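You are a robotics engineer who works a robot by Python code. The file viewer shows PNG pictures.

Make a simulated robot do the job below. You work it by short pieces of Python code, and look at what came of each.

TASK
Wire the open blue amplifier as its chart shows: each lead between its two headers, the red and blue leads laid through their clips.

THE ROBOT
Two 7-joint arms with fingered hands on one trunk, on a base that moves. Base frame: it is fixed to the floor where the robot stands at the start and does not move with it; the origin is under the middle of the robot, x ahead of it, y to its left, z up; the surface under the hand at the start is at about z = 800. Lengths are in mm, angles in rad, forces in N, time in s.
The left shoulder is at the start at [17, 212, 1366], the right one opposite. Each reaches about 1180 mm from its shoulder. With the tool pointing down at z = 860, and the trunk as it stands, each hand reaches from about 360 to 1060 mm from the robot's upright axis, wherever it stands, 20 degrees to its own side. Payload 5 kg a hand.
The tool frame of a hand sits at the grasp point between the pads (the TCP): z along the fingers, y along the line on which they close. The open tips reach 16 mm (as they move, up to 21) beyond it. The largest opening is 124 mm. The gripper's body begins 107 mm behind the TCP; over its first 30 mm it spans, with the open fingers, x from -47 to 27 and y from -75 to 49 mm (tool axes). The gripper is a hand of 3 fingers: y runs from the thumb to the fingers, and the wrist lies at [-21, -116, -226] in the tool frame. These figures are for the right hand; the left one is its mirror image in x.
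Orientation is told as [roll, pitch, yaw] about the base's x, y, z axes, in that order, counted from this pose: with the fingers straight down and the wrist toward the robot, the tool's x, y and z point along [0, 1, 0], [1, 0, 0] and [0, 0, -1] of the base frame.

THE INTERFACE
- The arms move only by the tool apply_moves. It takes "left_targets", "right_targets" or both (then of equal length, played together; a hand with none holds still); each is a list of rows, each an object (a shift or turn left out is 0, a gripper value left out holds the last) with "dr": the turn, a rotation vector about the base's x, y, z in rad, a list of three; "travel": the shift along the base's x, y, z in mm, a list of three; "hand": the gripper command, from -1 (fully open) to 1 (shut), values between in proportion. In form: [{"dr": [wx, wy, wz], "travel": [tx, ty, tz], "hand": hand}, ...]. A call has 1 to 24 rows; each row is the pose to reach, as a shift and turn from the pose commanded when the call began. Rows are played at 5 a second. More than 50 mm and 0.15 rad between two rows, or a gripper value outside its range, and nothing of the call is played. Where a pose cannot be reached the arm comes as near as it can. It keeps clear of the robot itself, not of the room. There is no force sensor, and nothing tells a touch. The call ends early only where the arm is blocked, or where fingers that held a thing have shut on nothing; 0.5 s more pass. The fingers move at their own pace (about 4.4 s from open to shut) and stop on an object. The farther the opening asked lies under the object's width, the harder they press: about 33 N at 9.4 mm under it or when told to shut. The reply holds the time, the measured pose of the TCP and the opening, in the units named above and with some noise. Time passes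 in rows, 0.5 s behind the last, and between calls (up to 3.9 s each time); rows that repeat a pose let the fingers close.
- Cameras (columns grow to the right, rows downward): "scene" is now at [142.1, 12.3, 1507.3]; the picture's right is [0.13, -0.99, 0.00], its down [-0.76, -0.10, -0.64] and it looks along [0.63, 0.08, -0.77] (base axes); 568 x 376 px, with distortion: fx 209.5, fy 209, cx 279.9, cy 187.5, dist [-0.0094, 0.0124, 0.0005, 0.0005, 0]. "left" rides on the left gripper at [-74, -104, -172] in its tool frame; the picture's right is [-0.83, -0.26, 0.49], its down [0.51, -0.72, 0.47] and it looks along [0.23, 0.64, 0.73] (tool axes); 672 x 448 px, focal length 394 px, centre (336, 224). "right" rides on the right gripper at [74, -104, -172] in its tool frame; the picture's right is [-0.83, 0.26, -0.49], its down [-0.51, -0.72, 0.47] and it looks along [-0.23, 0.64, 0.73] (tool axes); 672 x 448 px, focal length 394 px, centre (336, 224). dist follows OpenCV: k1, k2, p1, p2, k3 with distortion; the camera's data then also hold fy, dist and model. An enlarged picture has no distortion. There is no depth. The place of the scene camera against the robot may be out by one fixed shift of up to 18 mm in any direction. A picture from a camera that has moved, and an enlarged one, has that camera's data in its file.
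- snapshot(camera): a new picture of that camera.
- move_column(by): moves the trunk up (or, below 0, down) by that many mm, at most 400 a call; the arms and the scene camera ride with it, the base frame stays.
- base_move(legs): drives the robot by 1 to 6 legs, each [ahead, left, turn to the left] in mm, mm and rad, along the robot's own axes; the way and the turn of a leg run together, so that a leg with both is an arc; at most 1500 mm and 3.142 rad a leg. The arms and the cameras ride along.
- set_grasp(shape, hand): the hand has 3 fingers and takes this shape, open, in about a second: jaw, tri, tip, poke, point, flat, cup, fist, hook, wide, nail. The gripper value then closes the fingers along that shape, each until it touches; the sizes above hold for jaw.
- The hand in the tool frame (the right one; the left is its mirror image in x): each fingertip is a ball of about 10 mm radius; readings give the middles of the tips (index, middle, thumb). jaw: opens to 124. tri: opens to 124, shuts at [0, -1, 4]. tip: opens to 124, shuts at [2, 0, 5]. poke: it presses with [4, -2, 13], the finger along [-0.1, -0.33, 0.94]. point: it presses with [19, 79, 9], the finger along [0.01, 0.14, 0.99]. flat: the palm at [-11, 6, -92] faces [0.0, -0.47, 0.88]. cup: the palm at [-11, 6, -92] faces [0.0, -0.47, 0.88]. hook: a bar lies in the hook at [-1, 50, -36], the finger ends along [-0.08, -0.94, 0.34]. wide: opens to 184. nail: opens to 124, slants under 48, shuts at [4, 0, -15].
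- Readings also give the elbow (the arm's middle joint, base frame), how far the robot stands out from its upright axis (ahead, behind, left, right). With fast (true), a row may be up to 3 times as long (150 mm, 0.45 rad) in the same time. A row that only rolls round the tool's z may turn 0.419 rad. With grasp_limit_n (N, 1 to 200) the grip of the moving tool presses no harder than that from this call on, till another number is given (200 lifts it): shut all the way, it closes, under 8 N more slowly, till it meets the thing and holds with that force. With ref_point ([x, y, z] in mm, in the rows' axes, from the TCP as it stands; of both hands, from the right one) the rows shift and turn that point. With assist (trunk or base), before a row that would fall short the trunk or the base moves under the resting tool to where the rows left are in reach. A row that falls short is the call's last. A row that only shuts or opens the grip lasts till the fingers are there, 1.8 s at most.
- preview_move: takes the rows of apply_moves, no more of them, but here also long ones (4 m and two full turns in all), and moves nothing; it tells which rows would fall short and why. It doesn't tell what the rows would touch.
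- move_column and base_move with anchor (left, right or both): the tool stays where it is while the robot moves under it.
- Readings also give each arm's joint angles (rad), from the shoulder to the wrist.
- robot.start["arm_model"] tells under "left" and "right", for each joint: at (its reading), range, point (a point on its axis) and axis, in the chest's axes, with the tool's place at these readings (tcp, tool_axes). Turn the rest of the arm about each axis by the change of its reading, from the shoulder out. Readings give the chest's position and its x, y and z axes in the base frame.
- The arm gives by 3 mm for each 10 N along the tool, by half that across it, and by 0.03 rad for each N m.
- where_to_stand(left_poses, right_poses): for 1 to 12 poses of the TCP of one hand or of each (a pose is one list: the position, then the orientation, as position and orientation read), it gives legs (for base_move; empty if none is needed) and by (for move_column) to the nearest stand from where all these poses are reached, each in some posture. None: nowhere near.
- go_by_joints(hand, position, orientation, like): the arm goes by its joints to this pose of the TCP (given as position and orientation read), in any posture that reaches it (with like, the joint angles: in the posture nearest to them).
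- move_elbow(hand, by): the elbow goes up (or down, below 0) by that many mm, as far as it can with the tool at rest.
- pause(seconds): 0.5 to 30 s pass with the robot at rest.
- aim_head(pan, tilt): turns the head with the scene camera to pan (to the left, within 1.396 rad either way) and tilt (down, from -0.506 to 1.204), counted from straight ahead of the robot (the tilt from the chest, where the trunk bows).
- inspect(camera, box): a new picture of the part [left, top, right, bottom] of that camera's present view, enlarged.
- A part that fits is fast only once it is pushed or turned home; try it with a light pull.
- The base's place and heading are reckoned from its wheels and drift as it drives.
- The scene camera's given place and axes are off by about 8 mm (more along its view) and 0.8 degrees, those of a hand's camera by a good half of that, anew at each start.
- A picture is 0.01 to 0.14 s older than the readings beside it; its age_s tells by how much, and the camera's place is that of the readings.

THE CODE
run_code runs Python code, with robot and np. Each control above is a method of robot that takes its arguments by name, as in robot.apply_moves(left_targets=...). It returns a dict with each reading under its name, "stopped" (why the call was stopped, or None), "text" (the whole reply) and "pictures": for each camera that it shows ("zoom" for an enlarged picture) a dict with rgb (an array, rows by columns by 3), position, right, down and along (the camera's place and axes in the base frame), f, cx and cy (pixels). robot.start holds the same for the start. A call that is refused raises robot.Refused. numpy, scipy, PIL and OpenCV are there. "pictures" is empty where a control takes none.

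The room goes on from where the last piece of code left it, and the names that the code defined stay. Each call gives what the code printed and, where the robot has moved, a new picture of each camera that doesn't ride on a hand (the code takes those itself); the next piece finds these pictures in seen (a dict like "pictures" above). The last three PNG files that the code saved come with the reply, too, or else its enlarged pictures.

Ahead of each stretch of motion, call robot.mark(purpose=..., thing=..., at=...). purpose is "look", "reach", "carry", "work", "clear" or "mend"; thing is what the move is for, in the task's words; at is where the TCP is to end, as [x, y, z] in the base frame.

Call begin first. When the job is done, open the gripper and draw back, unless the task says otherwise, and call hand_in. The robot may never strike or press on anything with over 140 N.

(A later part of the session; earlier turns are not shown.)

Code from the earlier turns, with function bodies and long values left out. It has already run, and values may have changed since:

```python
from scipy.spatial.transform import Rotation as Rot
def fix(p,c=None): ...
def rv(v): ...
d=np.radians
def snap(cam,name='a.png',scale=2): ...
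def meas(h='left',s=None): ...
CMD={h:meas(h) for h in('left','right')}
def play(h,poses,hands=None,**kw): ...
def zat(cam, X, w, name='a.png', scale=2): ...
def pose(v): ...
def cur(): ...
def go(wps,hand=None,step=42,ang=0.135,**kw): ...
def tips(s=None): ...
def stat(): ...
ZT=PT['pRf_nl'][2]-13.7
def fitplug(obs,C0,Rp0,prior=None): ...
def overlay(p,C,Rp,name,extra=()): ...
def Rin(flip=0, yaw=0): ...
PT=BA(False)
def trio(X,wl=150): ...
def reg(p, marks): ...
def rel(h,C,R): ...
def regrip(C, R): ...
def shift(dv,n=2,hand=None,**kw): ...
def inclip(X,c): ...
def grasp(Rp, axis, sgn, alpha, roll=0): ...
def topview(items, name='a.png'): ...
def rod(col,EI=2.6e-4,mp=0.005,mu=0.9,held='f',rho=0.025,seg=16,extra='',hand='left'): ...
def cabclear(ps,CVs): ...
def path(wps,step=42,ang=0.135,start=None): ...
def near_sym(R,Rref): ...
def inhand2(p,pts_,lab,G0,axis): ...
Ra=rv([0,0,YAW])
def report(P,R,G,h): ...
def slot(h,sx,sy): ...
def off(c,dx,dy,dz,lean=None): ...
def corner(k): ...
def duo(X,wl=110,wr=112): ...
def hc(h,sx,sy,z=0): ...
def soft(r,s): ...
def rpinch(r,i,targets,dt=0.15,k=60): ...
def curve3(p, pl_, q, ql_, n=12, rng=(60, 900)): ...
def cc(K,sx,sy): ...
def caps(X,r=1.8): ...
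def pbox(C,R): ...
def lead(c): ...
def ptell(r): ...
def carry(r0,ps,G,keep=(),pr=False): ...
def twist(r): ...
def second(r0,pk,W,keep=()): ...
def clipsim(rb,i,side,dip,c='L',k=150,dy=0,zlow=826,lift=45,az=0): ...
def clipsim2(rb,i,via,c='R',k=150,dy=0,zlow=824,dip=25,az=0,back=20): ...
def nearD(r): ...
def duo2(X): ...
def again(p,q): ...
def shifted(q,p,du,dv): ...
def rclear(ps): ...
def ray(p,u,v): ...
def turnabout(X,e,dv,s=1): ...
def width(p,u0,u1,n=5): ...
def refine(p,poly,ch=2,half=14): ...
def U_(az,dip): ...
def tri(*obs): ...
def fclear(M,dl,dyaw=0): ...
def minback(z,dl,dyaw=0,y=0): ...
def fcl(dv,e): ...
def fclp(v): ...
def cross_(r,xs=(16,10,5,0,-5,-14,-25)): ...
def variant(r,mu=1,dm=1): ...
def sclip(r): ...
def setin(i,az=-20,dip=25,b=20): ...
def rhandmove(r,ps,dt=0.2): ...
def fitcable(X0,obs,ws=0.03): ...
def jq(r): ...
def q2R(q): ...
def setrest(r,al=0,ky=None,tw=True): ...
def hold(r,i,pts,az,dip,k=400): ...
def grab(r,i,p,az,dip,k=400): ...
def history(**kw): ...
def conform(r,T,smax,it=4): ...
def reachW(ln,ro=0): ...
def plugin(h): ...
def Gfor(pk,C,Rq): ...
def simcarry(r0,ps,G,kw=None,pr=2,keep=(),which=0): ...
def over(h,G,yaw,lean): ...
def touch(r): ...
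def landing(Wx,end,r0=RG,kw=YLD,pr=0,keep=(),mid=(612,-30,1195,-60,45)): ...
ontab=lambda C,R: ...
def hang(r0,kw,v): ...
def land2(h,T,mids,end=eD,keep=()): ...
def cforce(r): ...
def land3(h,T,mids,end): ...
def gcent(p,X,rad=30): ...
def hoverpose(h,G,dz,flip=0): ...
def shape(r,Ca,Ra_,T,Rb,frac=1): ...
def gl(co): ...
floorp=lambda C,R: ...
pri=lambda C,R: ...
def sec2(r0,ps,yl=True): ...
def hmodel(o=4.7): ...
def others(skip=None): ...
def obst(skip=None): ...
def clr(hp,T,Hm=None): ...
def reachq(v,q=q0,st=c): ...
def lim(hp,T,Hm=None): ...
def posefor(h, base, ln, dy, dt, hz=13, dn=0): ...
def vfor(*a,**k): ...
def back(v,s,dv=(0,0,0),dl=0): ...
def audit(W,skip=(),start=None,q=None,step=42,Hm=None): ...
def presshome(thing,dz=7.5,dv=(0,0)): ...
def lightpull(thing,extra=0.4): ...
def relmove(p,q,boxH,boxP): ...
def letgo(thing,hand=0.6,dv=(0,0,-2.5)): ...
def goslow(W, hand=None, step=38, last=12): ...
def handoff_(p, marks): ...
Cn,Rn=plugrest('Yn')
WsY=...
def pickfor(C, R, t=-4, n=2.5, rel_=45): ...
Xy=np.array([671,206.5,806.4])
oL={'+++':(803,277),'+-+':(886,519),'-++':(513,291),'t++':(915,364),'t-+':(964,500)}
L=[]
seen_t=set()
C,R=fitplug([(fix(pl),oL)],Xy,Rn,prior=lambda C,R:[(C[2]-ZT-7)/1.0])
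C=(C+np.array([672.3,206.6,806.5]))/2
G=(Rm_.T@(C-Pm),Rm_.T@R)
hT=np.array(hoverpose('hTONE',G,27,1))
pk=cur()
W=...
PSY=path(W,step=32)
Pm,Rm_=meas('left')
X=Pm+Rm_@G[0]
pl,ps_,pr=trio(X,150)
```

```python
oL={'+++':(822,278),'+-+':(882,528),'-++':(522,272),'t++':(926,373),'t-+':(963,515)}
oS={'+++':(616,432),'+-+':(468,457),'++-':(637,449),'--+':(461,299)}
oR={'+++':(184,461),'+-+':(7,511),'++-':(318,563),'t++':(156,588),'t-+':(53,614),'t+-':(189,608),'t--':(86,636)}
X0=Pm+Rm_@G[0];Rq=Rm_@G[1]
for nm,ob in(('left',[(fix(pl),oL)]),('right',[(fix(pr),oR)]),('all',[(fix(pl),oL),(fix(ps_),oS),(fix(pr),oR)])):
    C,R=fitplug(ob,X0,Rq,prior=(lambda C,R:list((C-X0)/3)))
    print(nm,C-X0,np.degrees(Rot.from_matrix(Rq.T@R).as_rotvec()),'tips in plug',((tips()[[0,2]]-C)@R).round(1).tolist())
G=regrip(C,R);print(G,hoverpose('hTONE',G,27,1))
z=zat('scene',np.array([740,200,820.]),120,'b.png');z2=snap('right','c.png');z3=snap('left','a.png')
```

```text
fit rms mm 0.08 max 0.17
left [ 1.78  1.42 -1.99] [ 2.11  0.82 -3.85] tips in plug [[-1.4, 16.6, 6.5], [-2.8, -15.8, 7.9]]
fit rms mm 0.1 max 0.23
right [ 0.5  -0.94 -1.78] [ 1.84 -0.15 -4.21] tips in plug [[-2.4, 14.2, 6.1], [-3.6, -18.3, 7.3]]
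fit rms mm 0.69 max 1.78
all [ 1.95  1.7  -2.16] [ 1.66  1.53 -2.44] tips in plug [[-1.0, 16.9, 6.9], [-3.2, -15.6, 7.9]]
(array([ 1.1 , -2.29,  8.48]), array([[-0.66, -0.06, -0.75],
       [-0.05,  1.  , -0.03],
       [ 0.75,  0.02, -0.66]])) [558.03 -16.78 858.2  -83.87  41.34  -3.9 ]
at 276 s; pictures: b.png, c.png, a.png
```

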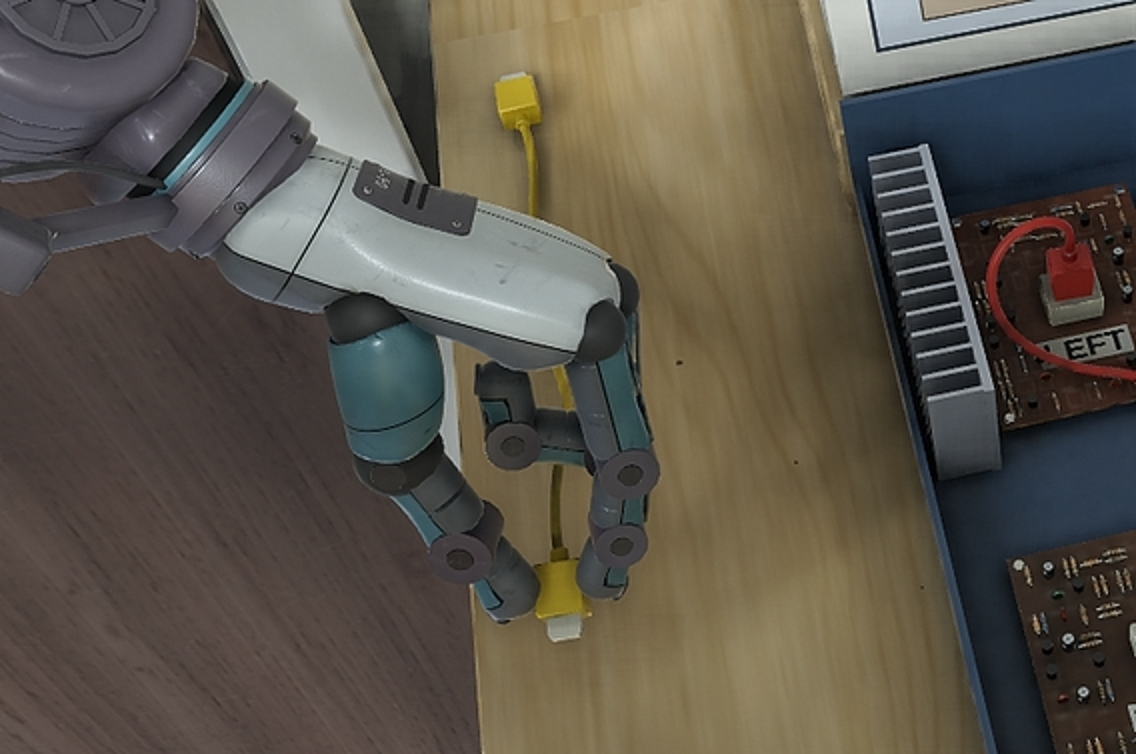

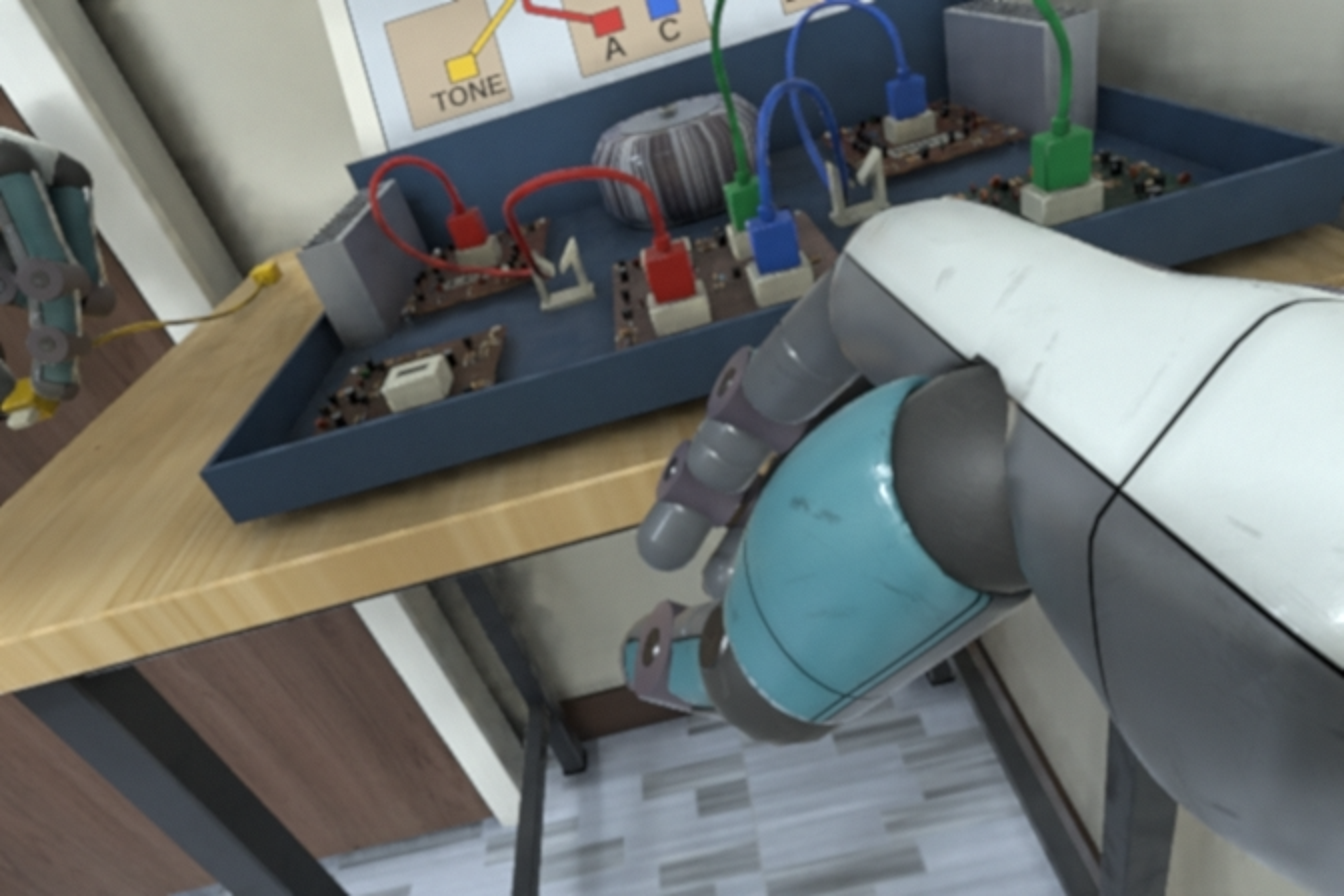

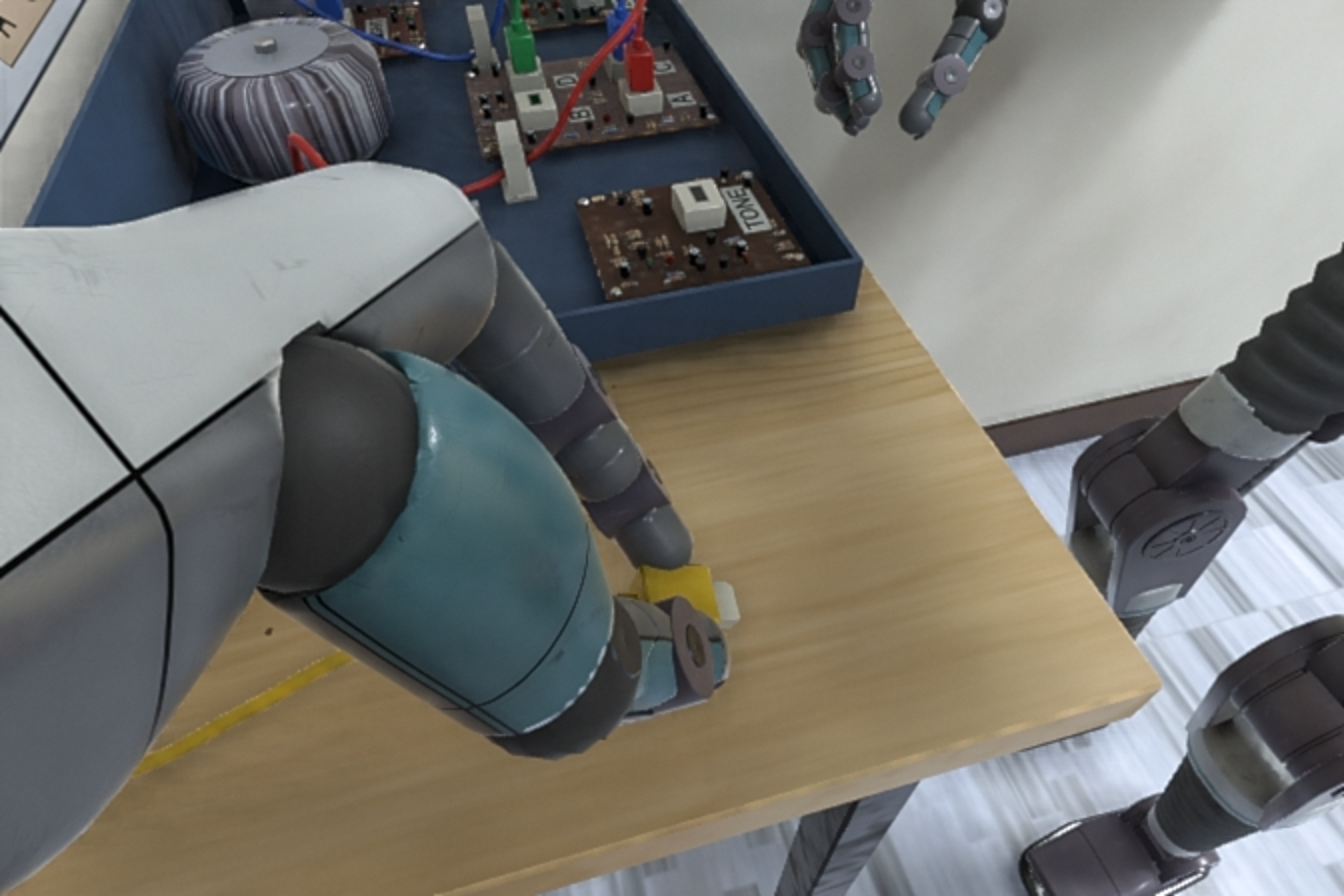

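```python
Rf=Rq@rv(d(np.array([1.9,0.5,-3.8])));Cf=X0+[1.2,0.5,-1.9];G=regrip(Cf,Rf);GY1=G
hT=np.array(hoverpose('hTONE',G,27,1));print(hT)
hT[3]=-84.5;hT[5]=-3.5;hT[4]=42
P_,R_=pose(hT);tipw=P_+R_@(G[0]+G[1]@[18,0,0]);hT[:3]+=PT['hTONE']+[0,0,9]-tipw;print(hT)
W=[np.array([595,194,856,-88,-15,0.]),np.array([538,128,875,-87,19,-1.]),np.array([543,40,882,-85.5,37,-2.5]),hT+[-1,4,14,0,-1,0],hT]
print(audit(W,step=32,Hm=hmodel(12)))
go(W,step=32)
X=PT['hTONE']+[0,0,14]
pl=zat('left',X,170,'a.png');pr=zat('right',X,112,'c.png');z=zat('scene',np.array([680,80,820.]),120,'b.png')
```

```text
[558.43 -15.52 858.75 -82.31  42.25  -5.82]
[558.57 -16.07 858.73 -84.5   42.    -3.5 ]
red 25.1 at 42 / 44 [133, 138, 144, 149, 154, 157, 161, 165, 169, 166, 157, 145, 133, 120, 108, 96, 83, 71, 58, 44, 32, 25]
blue 109.2 at 43 / 44 [328, 324, 319, 314, 308, 301, 294, 285, 276, 266, 254, 242, 229, 216, 203, 190, 176, 163, 149, 136, 122, 112]
green 124.3 at 42 / 44 [315, 312, 309, 305, 301, 296, 290, 283, 275, 266, 256, 244, 231, 219, 207, 194, 182, 169, 156, 143, 131, 124]
parts 25.1 at 43 / 44 [168, 164, 159, 154, 149, 143, 136, 129, 121, 113, 103, 91, 81, 71, 62, 54, 49, 45, 44, 41, 40, 32]
boxes 37.0 at 43 / 44 [40, 43, 45, 48, 51, 53, 56, 59, 61, 63, 54, 46, 40, 38, 38, 41, 39, 39, 42, 47, 49, 44]
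right hand 119 rows 12
2 [579 186 860 -88  -7   0] [ 1.27  0.91 -1.61  1.95  1.62 -0.8  -0.64] [ 408  667 1217] err 0.0 [(51, 'table', 5), (94, 'wallL', 1)]
5 [540 141 873 -87  15  -1] [ 1.17  0.93 -1.62  2.25  0.81 -0.71 -0.15] [ 383  675 1194] err 0.0 [(62, 'wallL', 0), (64, 'table', 5)]
8 [541  60 882 -86  34  -2] [ 0.96  0.76 -1.54  2.31  0.18 -0.91  0.04] [ 384  617 1105] err 0.0 [(41, 'wallL', 5), (47, 'wallF', 0)]
11 [559 -16 859 -84  42  -4] [ 0.89  0.58 -1.55  2.19 -0.06 -0.97  0.06] [ 396  543 1047] err 0.0 [(37, 'floor', 5), (39, 'wallF', 6)]
[ 0.89  0.58 -1.55  2.19 -0.06 -0.97  0.06]
t 279.4 None cmd [558.57 -16.07 858.73 -84.5   42.    -3.5 ] meas [557.96 -16.37 860.88 -84.18  41.76  -3.77] w 10.9 tips [[-3.1, 14.5, 5.5], [12.2, -2.4, -71.5], [-3.4, -17.0, 4.0]] q [0.887, 0.579, -1.548, 2.192, -0.047, -0.969, 0.065] elb [396.8, 544.4, 1049.4]
at 280 s; pictures: scene, a.png, c.png, b.png
```

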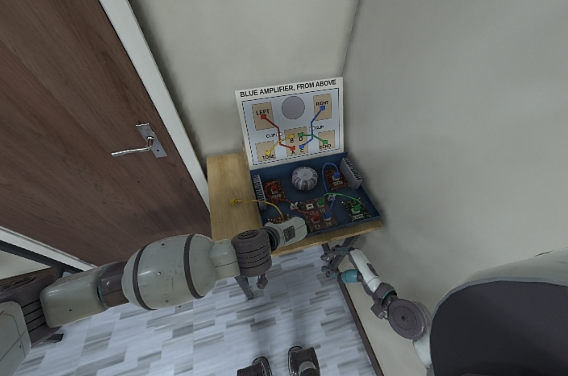

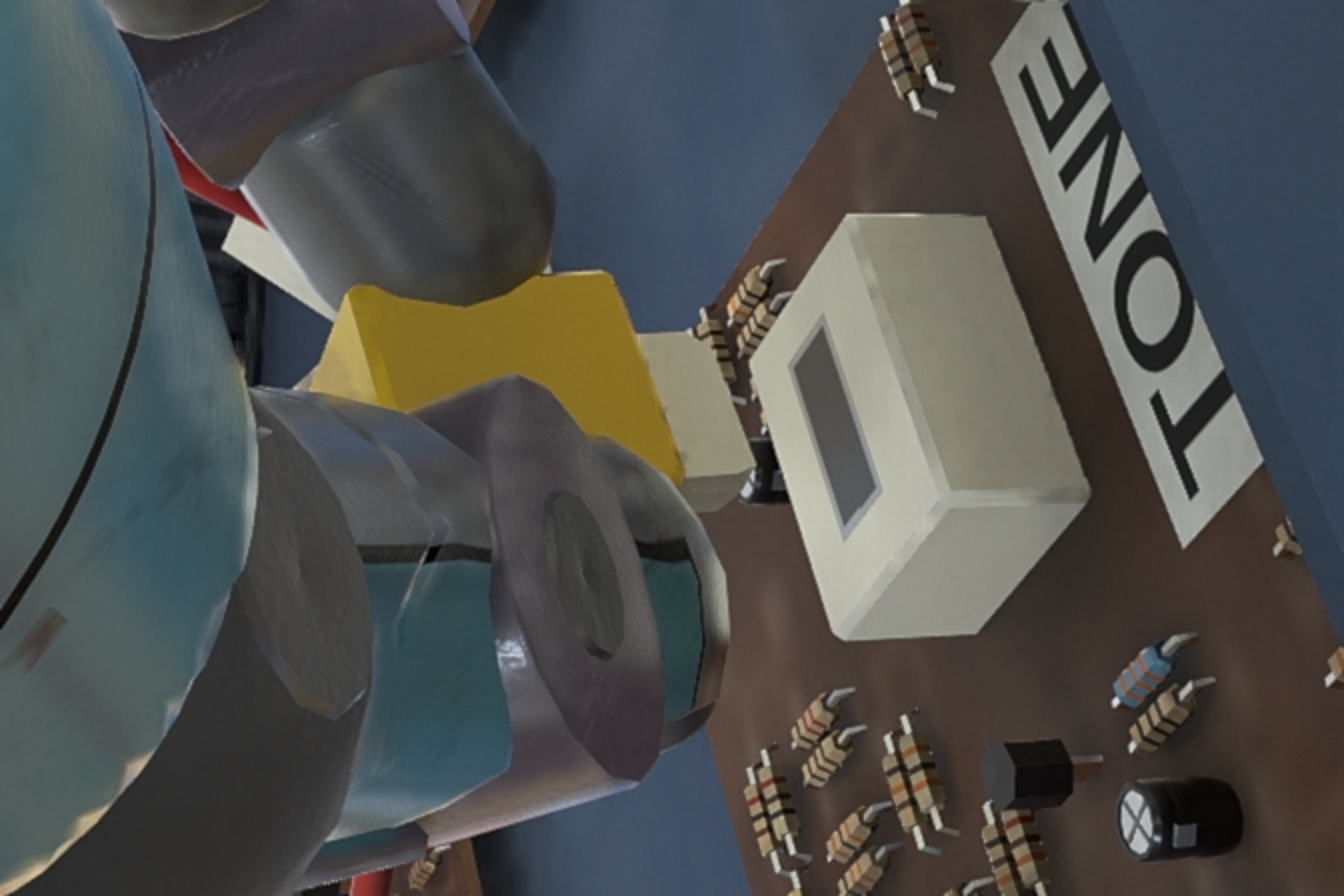

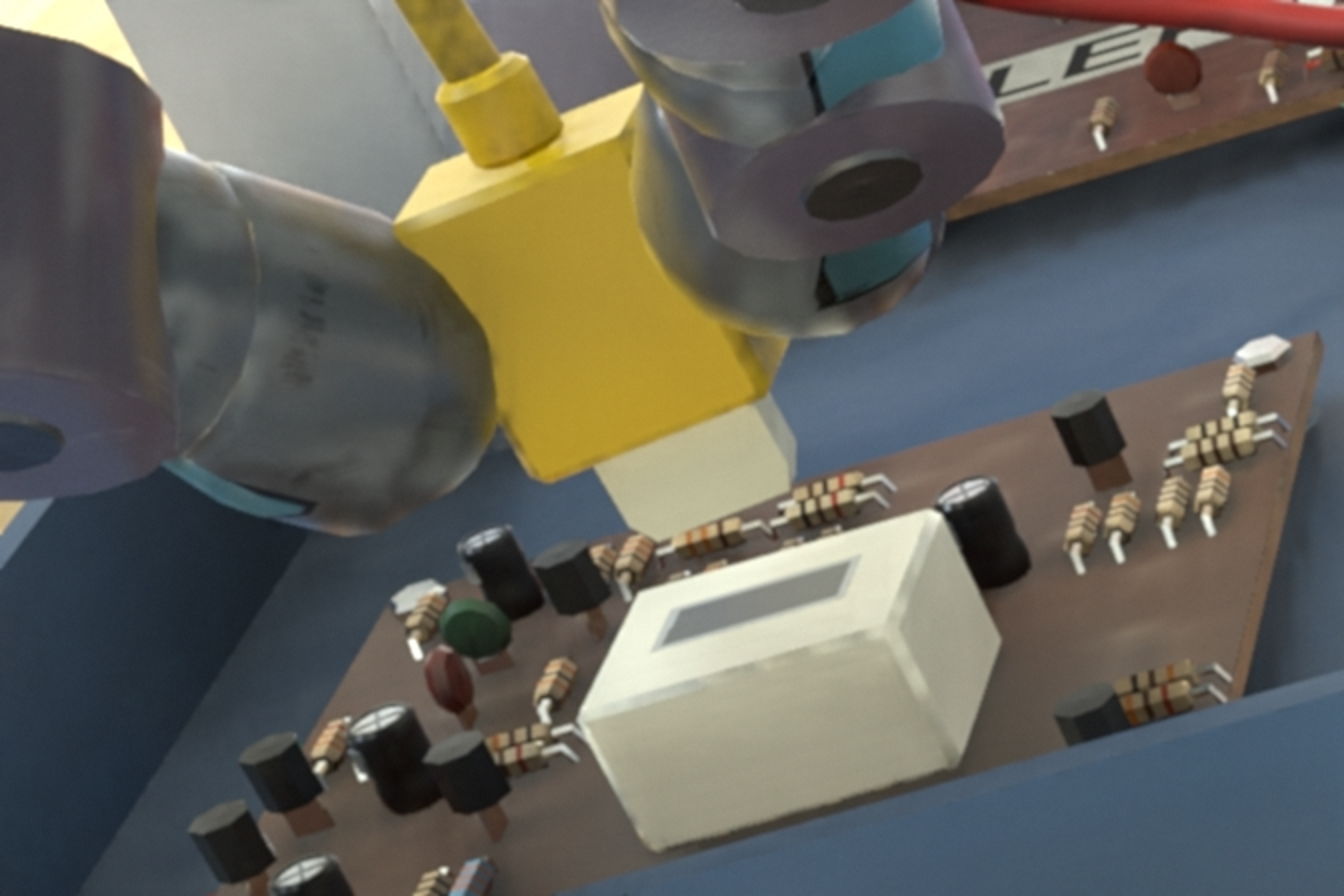

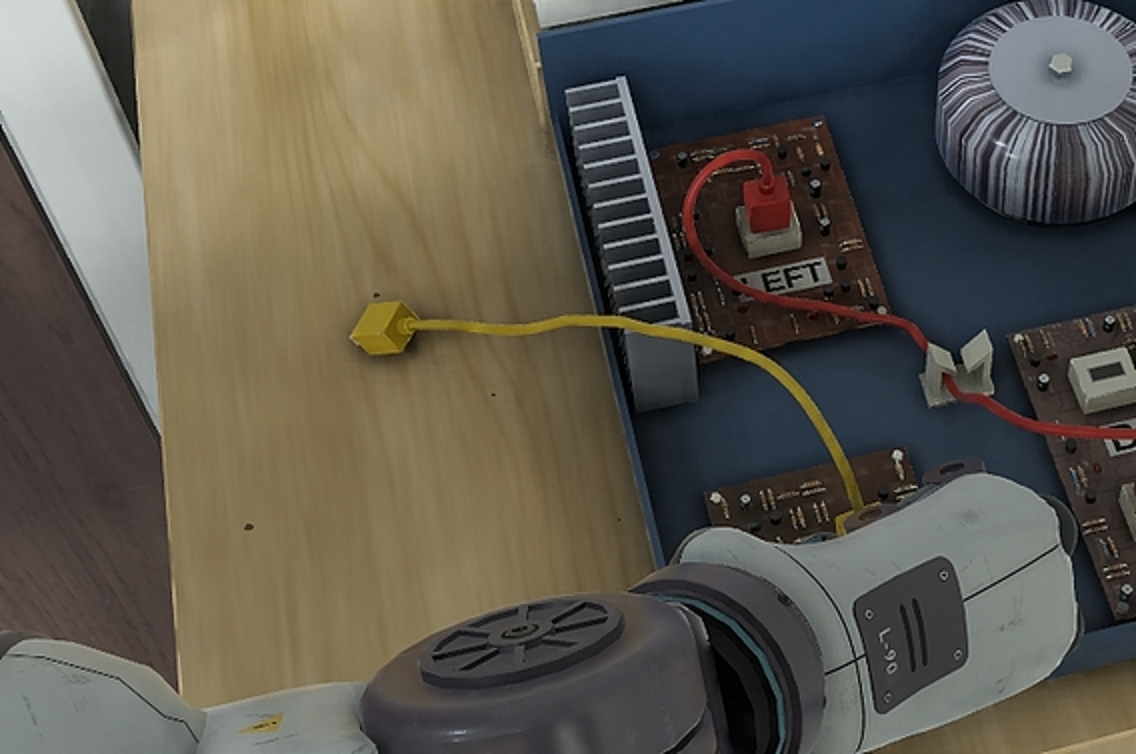

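```python
h='hTONE'
ql=reg(pl,[(slot(h,-1,-1),(823,315)),(slot(h,1,-1),(789,367)),(slot(h,1,1),(845,540)),(slot(h,-1,1),(882,490)),(hc(h,-1,-1),(848,213)),(hc(h,1,-1),(750,363)),(hc(h,1,1),(838,640)),(hc(h,-1,1),(945,497))])
qr=reg(pr,[(slot(h,1,1),(671,611)),(slot(h,-1,1),(653,650)),(slot(h,-1,-1),(845,596)),(slot(h,1,-1),(860,555)),(hc(h,-1,1),(579,718)),(hc(h,1,1),(638,592)),(hc(h,1,-1),(936,508)),(hc(h,-1,-1),(891,630))])
oL={'+++':(611,268),'+-+':(684,483),'-++':(351,284),'t++':(712,348),'t-+':(754,468)}
oR={'+++':(767,397),'+-+':(537,487),'--+':(392,233),'---':(429,166),'t++':(785,490),'t-+':(655,541)}
C,R=fitplug([(ql,oL),(qr,oR)],PT[h]+[0,0,28],Rin(1));tip,e=rel(h,C,R)
print('tips in plug',((tips()[[0,2]]-C)@R).round(1).tolist())
overlay(ql,C,R,'a.png',[slot(h,a,b) for a in(-1,1) for b in(-1,1)]);overlay(qr,C,R,'c.png',[slot(h,a,b) for a in(-1,1) for b in(-1,1)])
```

```text
left reg [-0.2   0.1   0.12  0.57 -0.12  0.54] res [ 1.36  0.5   1.42 -0.7   0.97 -0.76  0.7   0.19 -1.13  0.49 -0.95 -1.
 -1.96 -0.22 -0.46  1.37]
right reg [-1.    0.38  0.   -0.99 -0.86 -0.4 ] res [ 1.59  0.27  0.76  1.36 -0.49  1.19  0.32  1.48 -1.07 -1.63 -0.35  0.4
 -0.22 -0.52 -0.71 -2.37]
fit rms mm 0.33 max 0.79
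tongue tip from slot [ 0.39 -1.03  7.98] centre [ 0.75 -0.04 25.95] turn xyz [-3.11  1.25  3.64]
tips in plug [[-3.0, 16.3, 6.5], [-4.1, -15.2, 6.7]]
at 280 s; pictures: a.png, c.png
```

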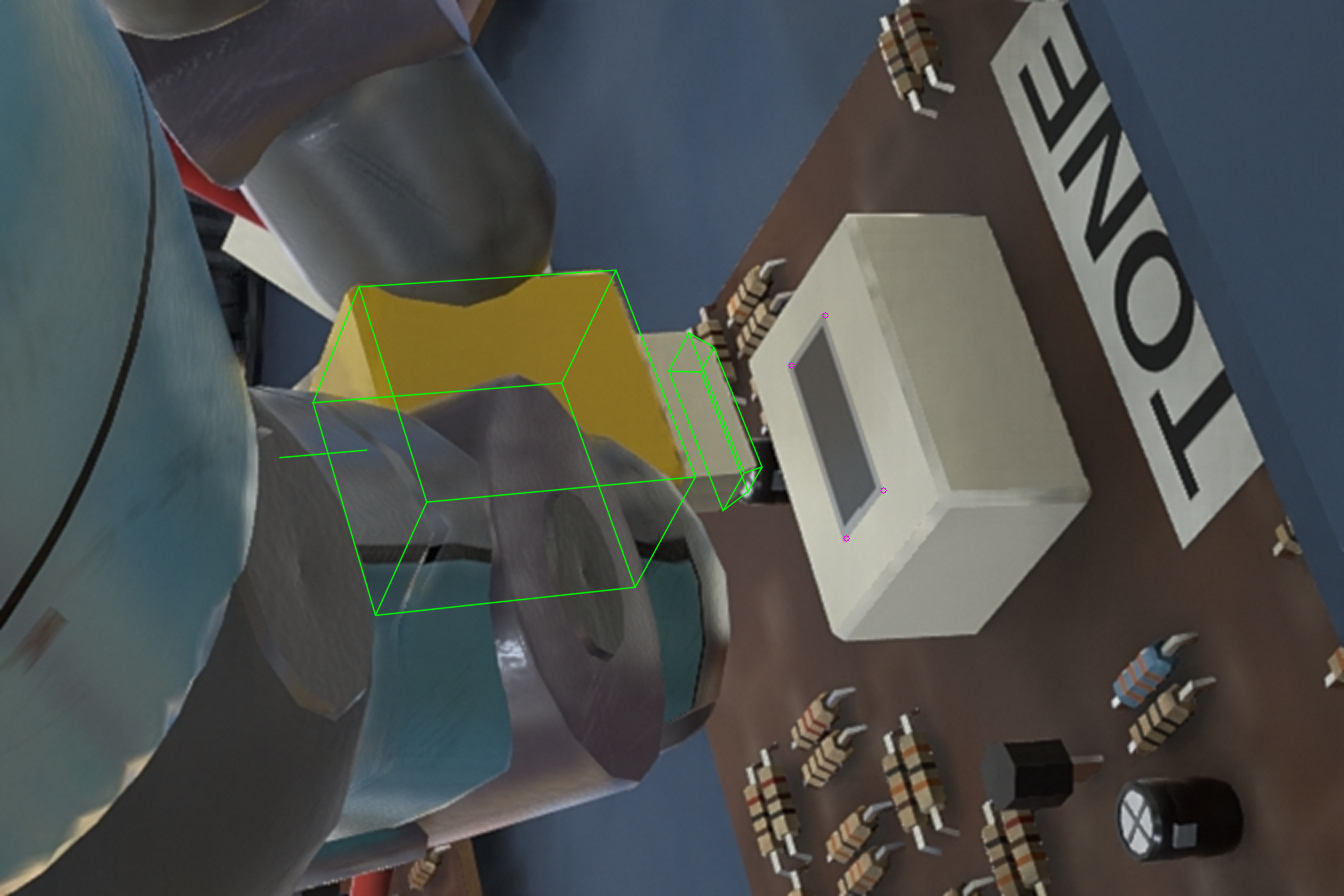

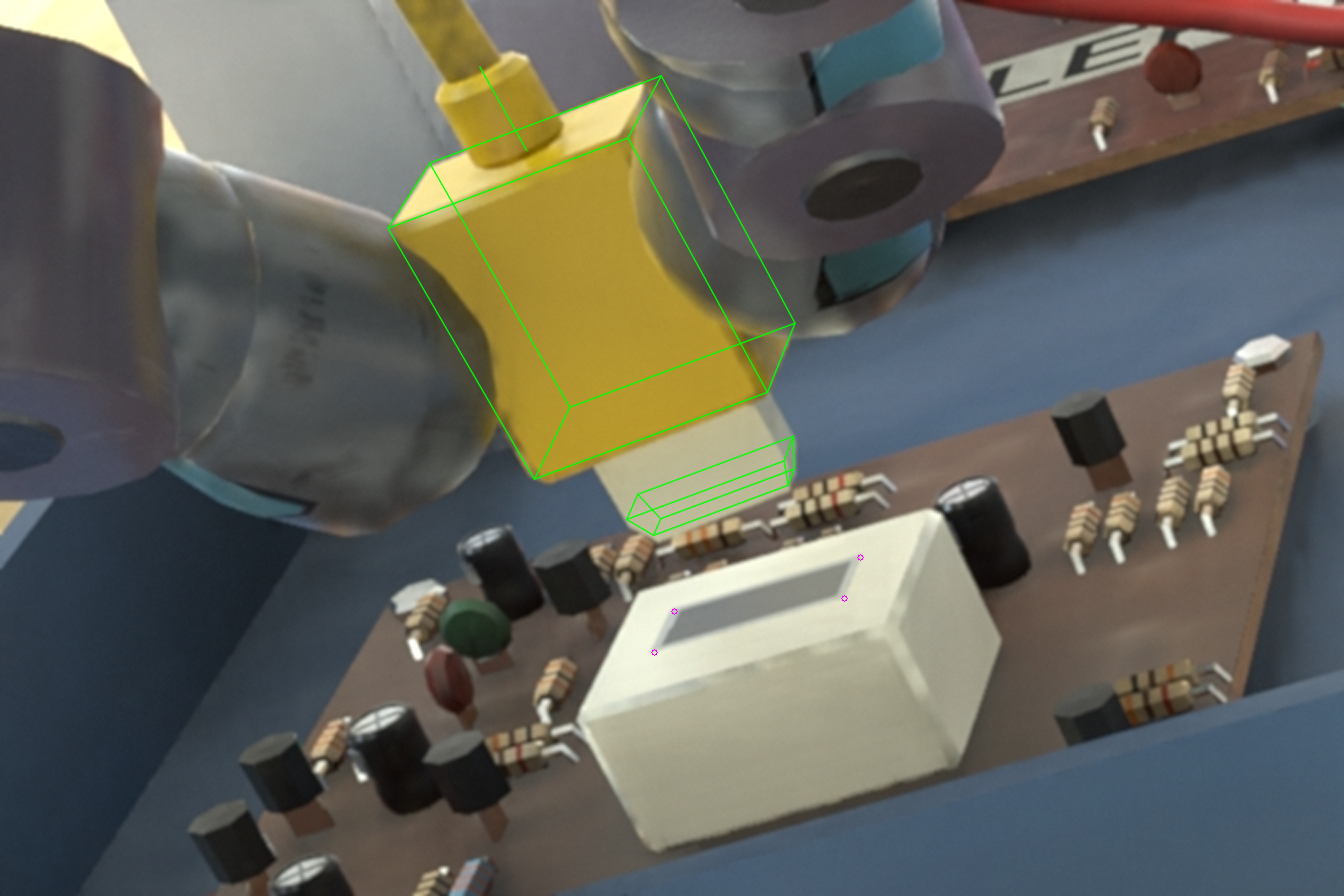

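```python
Xt=C+R@[18,0,0]
ec=-0.55*e
p1=turnabout(Xt,ec,[-0.3,0.7,-5.0]);p2=turnabout(Xt,ec,[-0.3,0.7,-9.5]);p3=turnabout(Xt,ec,[-0.3,0.7,-14.0])
robot.mark(purpose='carry',thing='plug of the yellow lead into header TONE',at=[float(v) for v in p3[0]])
play('left',[p1,p2,p3],[None]*3);stat()
pl2=zat('left',X,170,'a.png');pr2=zat('right',X,112,'c.png')
```

```text
t 280.9 None cmd [557.98 -15.88 844.66 -88.04  42.74  -1.22] meas [557.52 -15.32 848.52 -88.08  42.74  -1.25] w 12.6 tips [[-3.1, 14.5, 5.5], [12.2, -2.4, -71.5], [-3.4, -17.0, 4.0]] q [0.895, 0.578, -1.571, 2.173, -0.047, -0.949, 0.026] elb [398.5, 538.1, 1051.1]
at 281 s; pictures: scene, a.png, c.png
```

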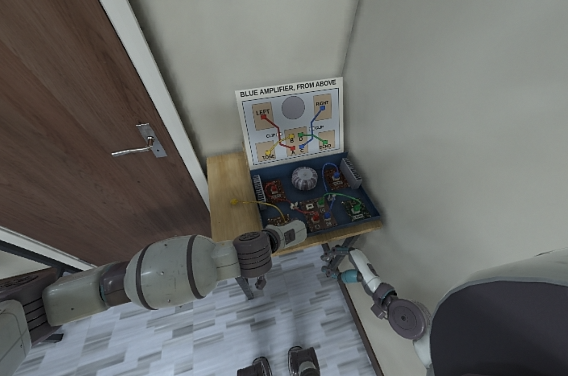

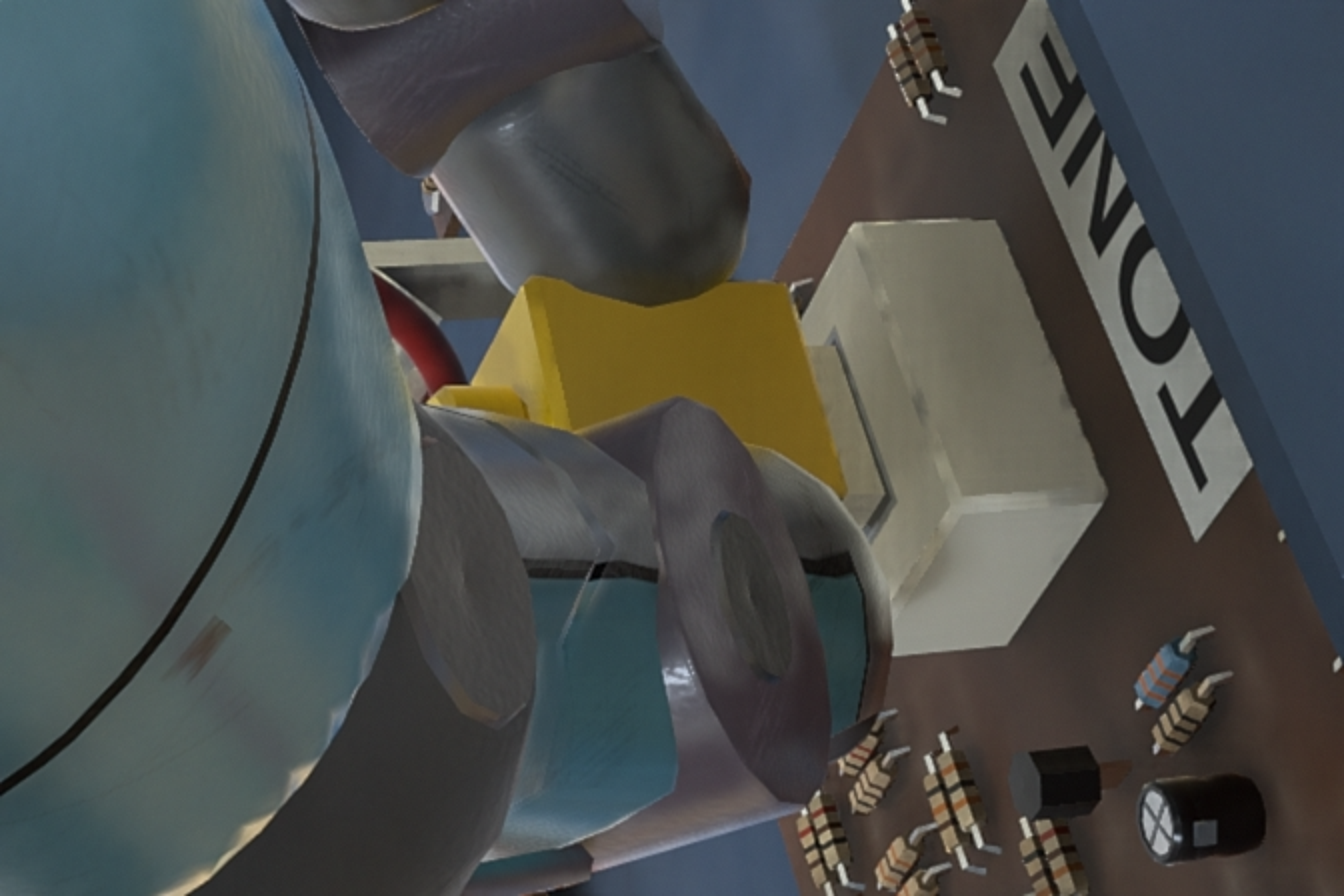

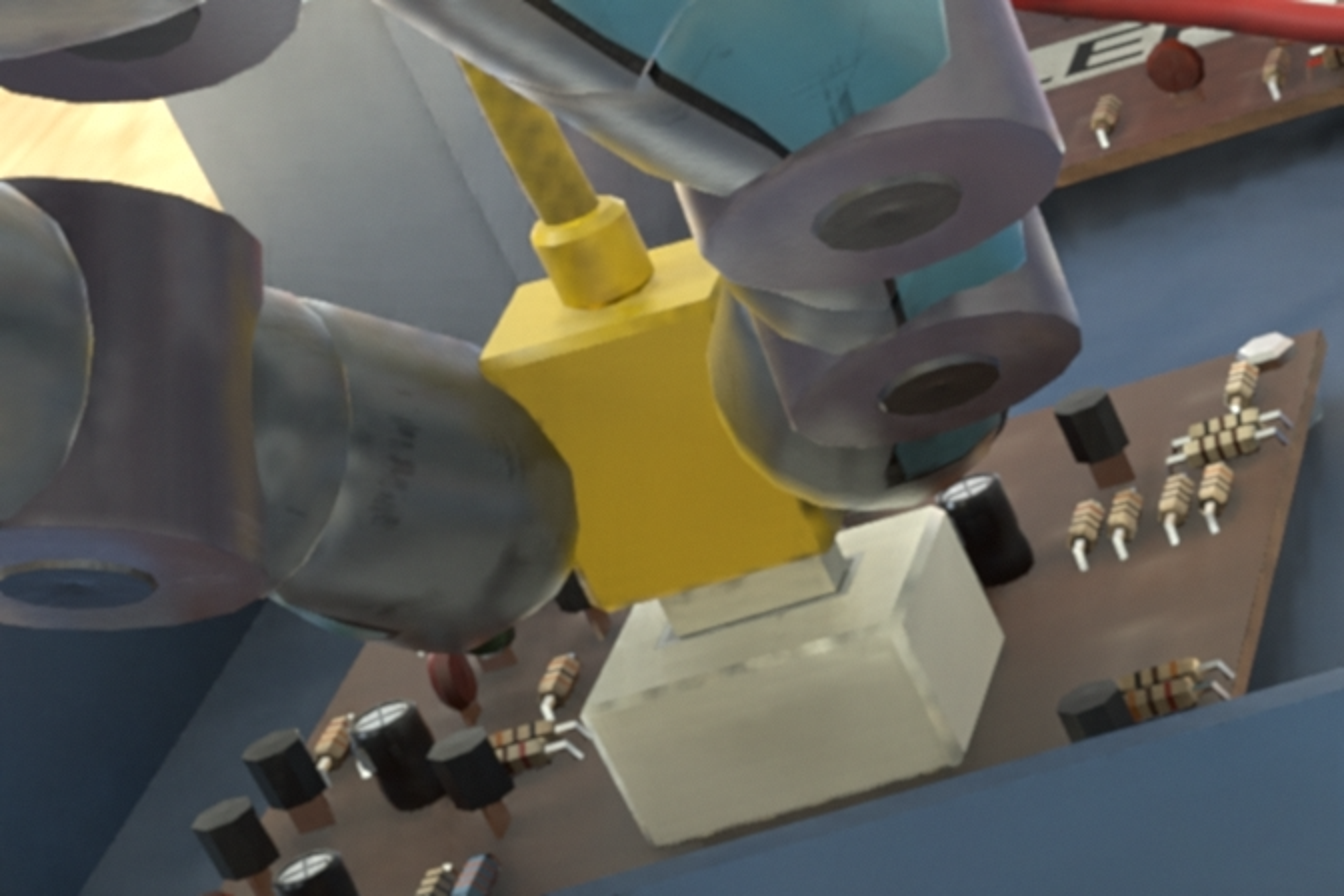

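```python
qr2=shifted(qr,pr2,3,-3)
ql2=reg(pl2,[(slot(h,-1,-1),(834,326)),(slot(h,-1,1),(896,501)),(hc(h,-1,-1),(856,221)),(hc(h,-1,1),(957,503))])
oL={'+++':(789,280),'+-+':(849,497),'-++':(531,274)}
oR={'+++':(833,545),'+-+':(603,617),'--+':(478,366),'---':(518,284)}
C,R=fitplug([(ql2,oL),(qr2,oR)],PT[h]+[0,0,14],Rin(1));tip,e=rel(h,C,R)
```

```text
left reg [ 0.96  0.25  0.07 -0.16  0.81 -0.45] res [ 1.83  0.16  1.34 -0.91 -2.12  0.2  -0.82  0.6 ]
fit rms mm 0.23 max 0.48
tongue tip from slot [ 0.76 -0.11 -3.  ] centre [-0.26 -0.73 14.96] turn xyz [ 1.97 -3.24 -0.14]
at 281 s; pictures: none, as the robot has not moved
```

```python
presshome('plug of the yellow lead in TONE',dz=8.0,dv=(1.2,0.4))
pl3=zat('left',X,170,'a.png');pr3=zat('right',X,112,'c.png')
```

```text
t 282.3 None cmd [559.18 -15.48 836.66 -88.04  42.74  -1.22] meas [557.93 -15.33 842.72 -88.08  42.91  -1.41] w 11.2 tips [[-3.1, 14.5, 5.5], [12.2, -2.4, -71.5], [-2.8, -15.9, 3.1]] q [0.887, 0.578, -1.573, 2.162, -0.058, -0.937, 0.028] elb [392.9, 538.1, 1048.8]
at 282 s; pictures: scene, a.png, c.png
```

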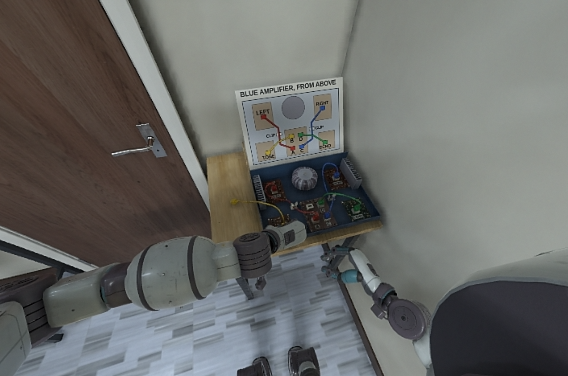

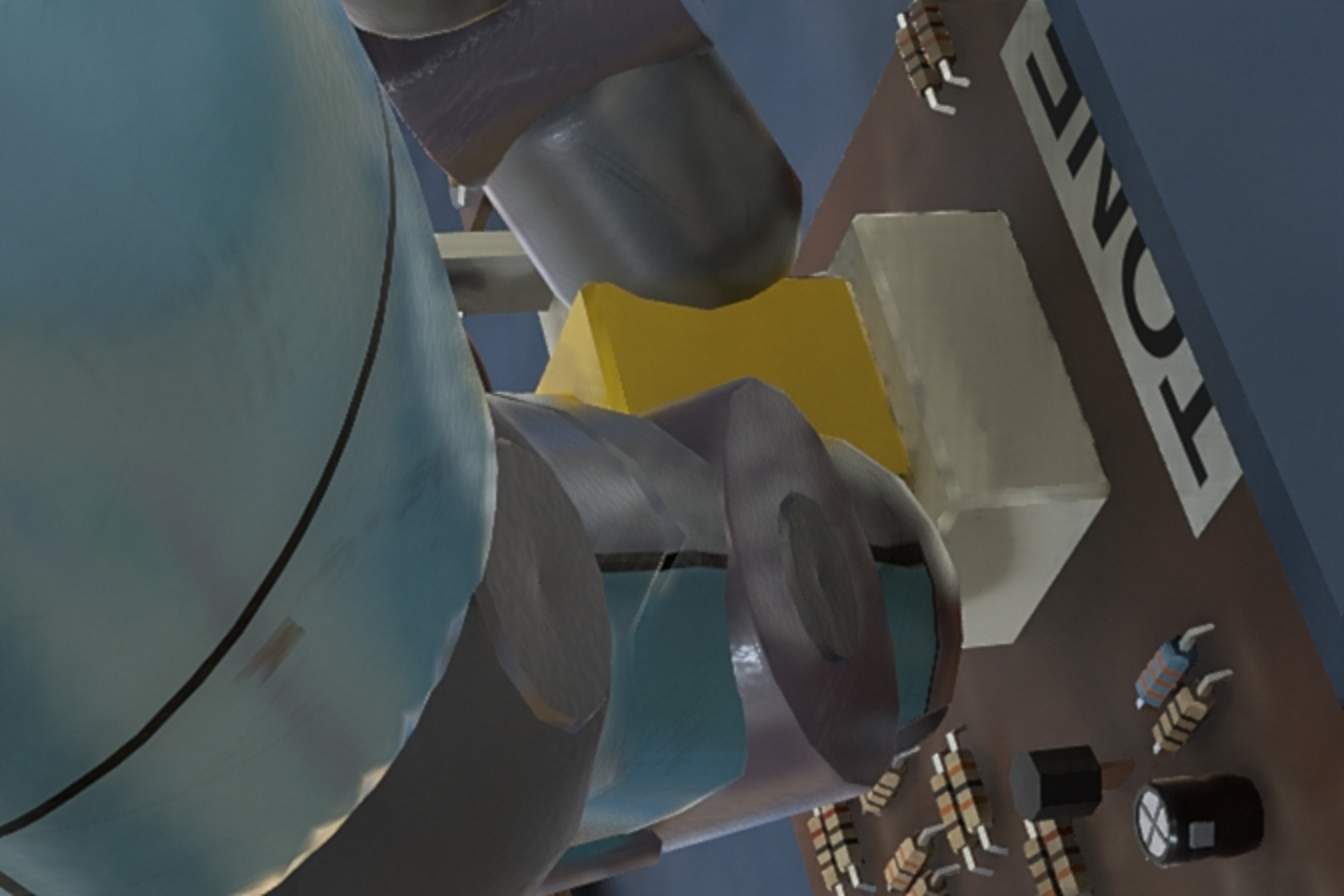

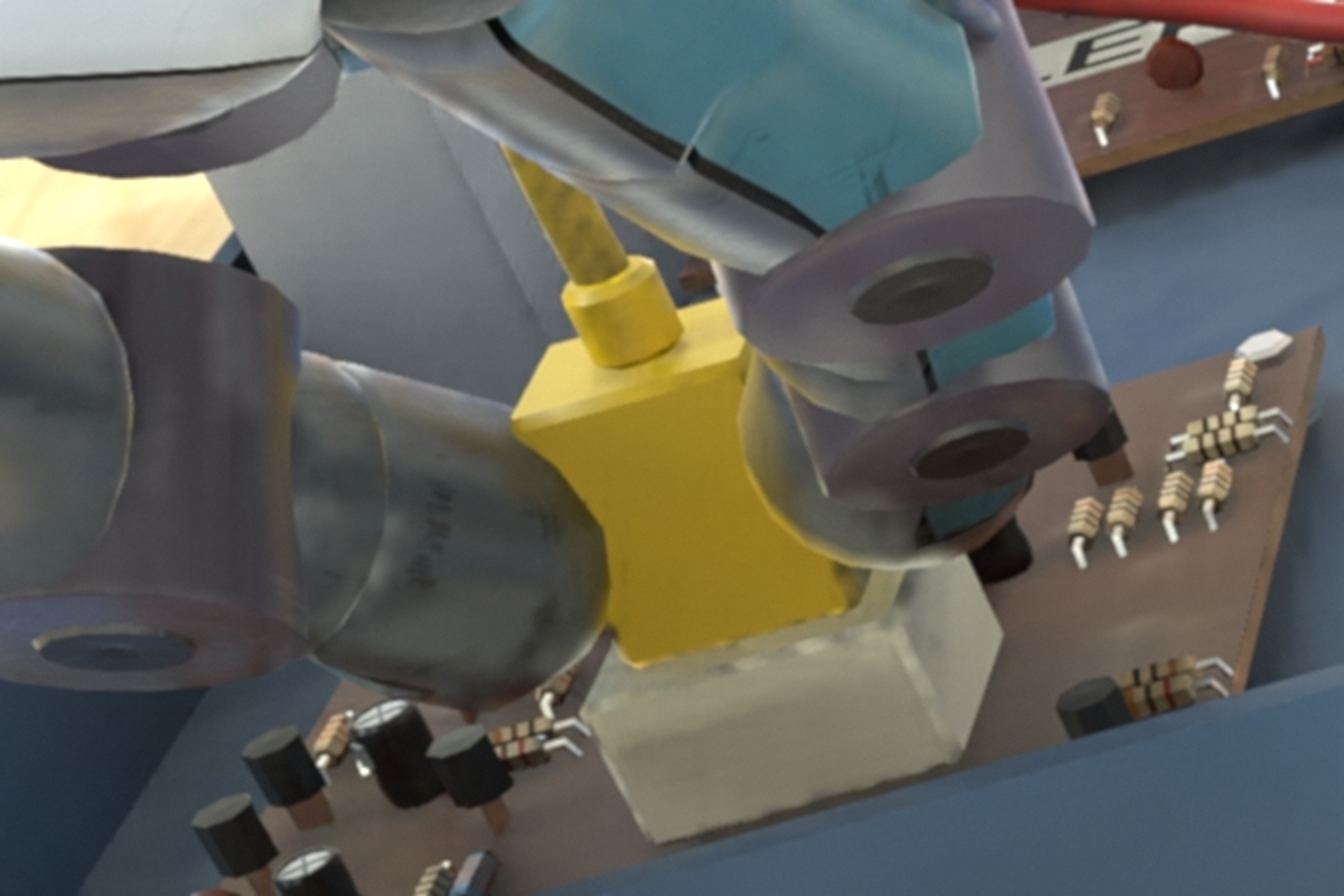

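```python
qr3=shifted(qr,pr3,2,-5)
ql3=reg(pl3,[(hc(h,-1,-1),(858,213)),(hc(h,-1,1),(959,498))])
oL={'+++':(848,277),'+-+':(915,490),'-++':(586,283)}
oR={'+++':(856,606),'+-+':(631,671),'--+':(510,424),'---':(549,343)}
C,R=fitplug([(ql3,oL),(qr3,oR)],PT[h]+[0,0,11],Rin(1));tip,e=rel(h,C,R)
C,R=fitplug([(qr3,oR)],PT[h]+[0,0,11],Rin(1),prior=lambda C,R:list((C+R@[14,0,0]-PT[h])[:2]/.4));tip,e=rel(h,C,R)
print(((tips()[[0,2]]-PT[h])@Ra).round(1))
```

```text
left reg [ 0.55 -0.06 -0.07  0.08  0.5   0.04] res [ 0.41 -0.23 -0.27  0.2 ]
fit rms mm 0.19 max 0.41
tongue tip from slot [ 0.7   0.05 -8.03] centre [ 0.61 -0.32  9.96] turn xyz [ 1.2  -0.28  0.2 ]
fit rms mm 0.19 max 0.4
tongue tip from slot [ 0.12  0.01 -7.88] centre [-0.12 -0.57 10.11] turn xyz [ 1.85 -0.76  0.55]
[[ -5.2 -15.4  11.3]
 [ -6.3  15.   12.8]]
at 282 s; pictures: none, as the robot has not moved
```

```python
robot.mark(purpose='work',thing='press home the plug of the yellow lead in TONE',at=[float(v) for v in CMD['left'][0]+[0,.3,-3]])
shift([0,0.3,-3],n=1)
pr4=zat('right',X,112,'b.png')
lightpull('plug of the yellow lead in TONE',0)
pl5=zat('left',X,170,'a.png');pr5=zat('right',X,112,'c.png')
for q_ in(pr4,pr5): relmove(pr3,q_,(620,720,990,850),[(500,300,680,440)])
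```

```text
t 282.9 None cmd [559.18 -15.18 833.66 -88.04  42.74  -1.22] meas [557.84 -15.94 843.13 -88.02  42.96  -1.49] w 11.4 tips [[-3.1, 14.5, 5.5], [12.2, -2.4, -71.5], [-3.7, -16.6, 2.7]] q [0.883, 0.578, -1.571, 2.159, -0.061, -0.932, 0.028] elb [395.0, 540.2, 1048.3]
t 283.8 None cmd [558.51 -15.56 843.13 -88.04  42.74  -1.22] meas [558.42 -16.31 844.82 -88.07  42.74  -1.09] w 11.0 tips [[-3.1, 14.5, 5.5], [12.2, -2.4, -71.5], [-4.0, -17.2, 3.2]] q [0.89, 0.578, -1.569, 2.166, -0.047, -0.942, 0.023] elb [395.7, 542.3, 1047.7]
header moved [ 9 -2] plug against it [array([0, 4])]
header moved [-2 16] plug against it [array([-5, -1])]
at 284 s; pictures: scene, b.png, a.png, c.png
```

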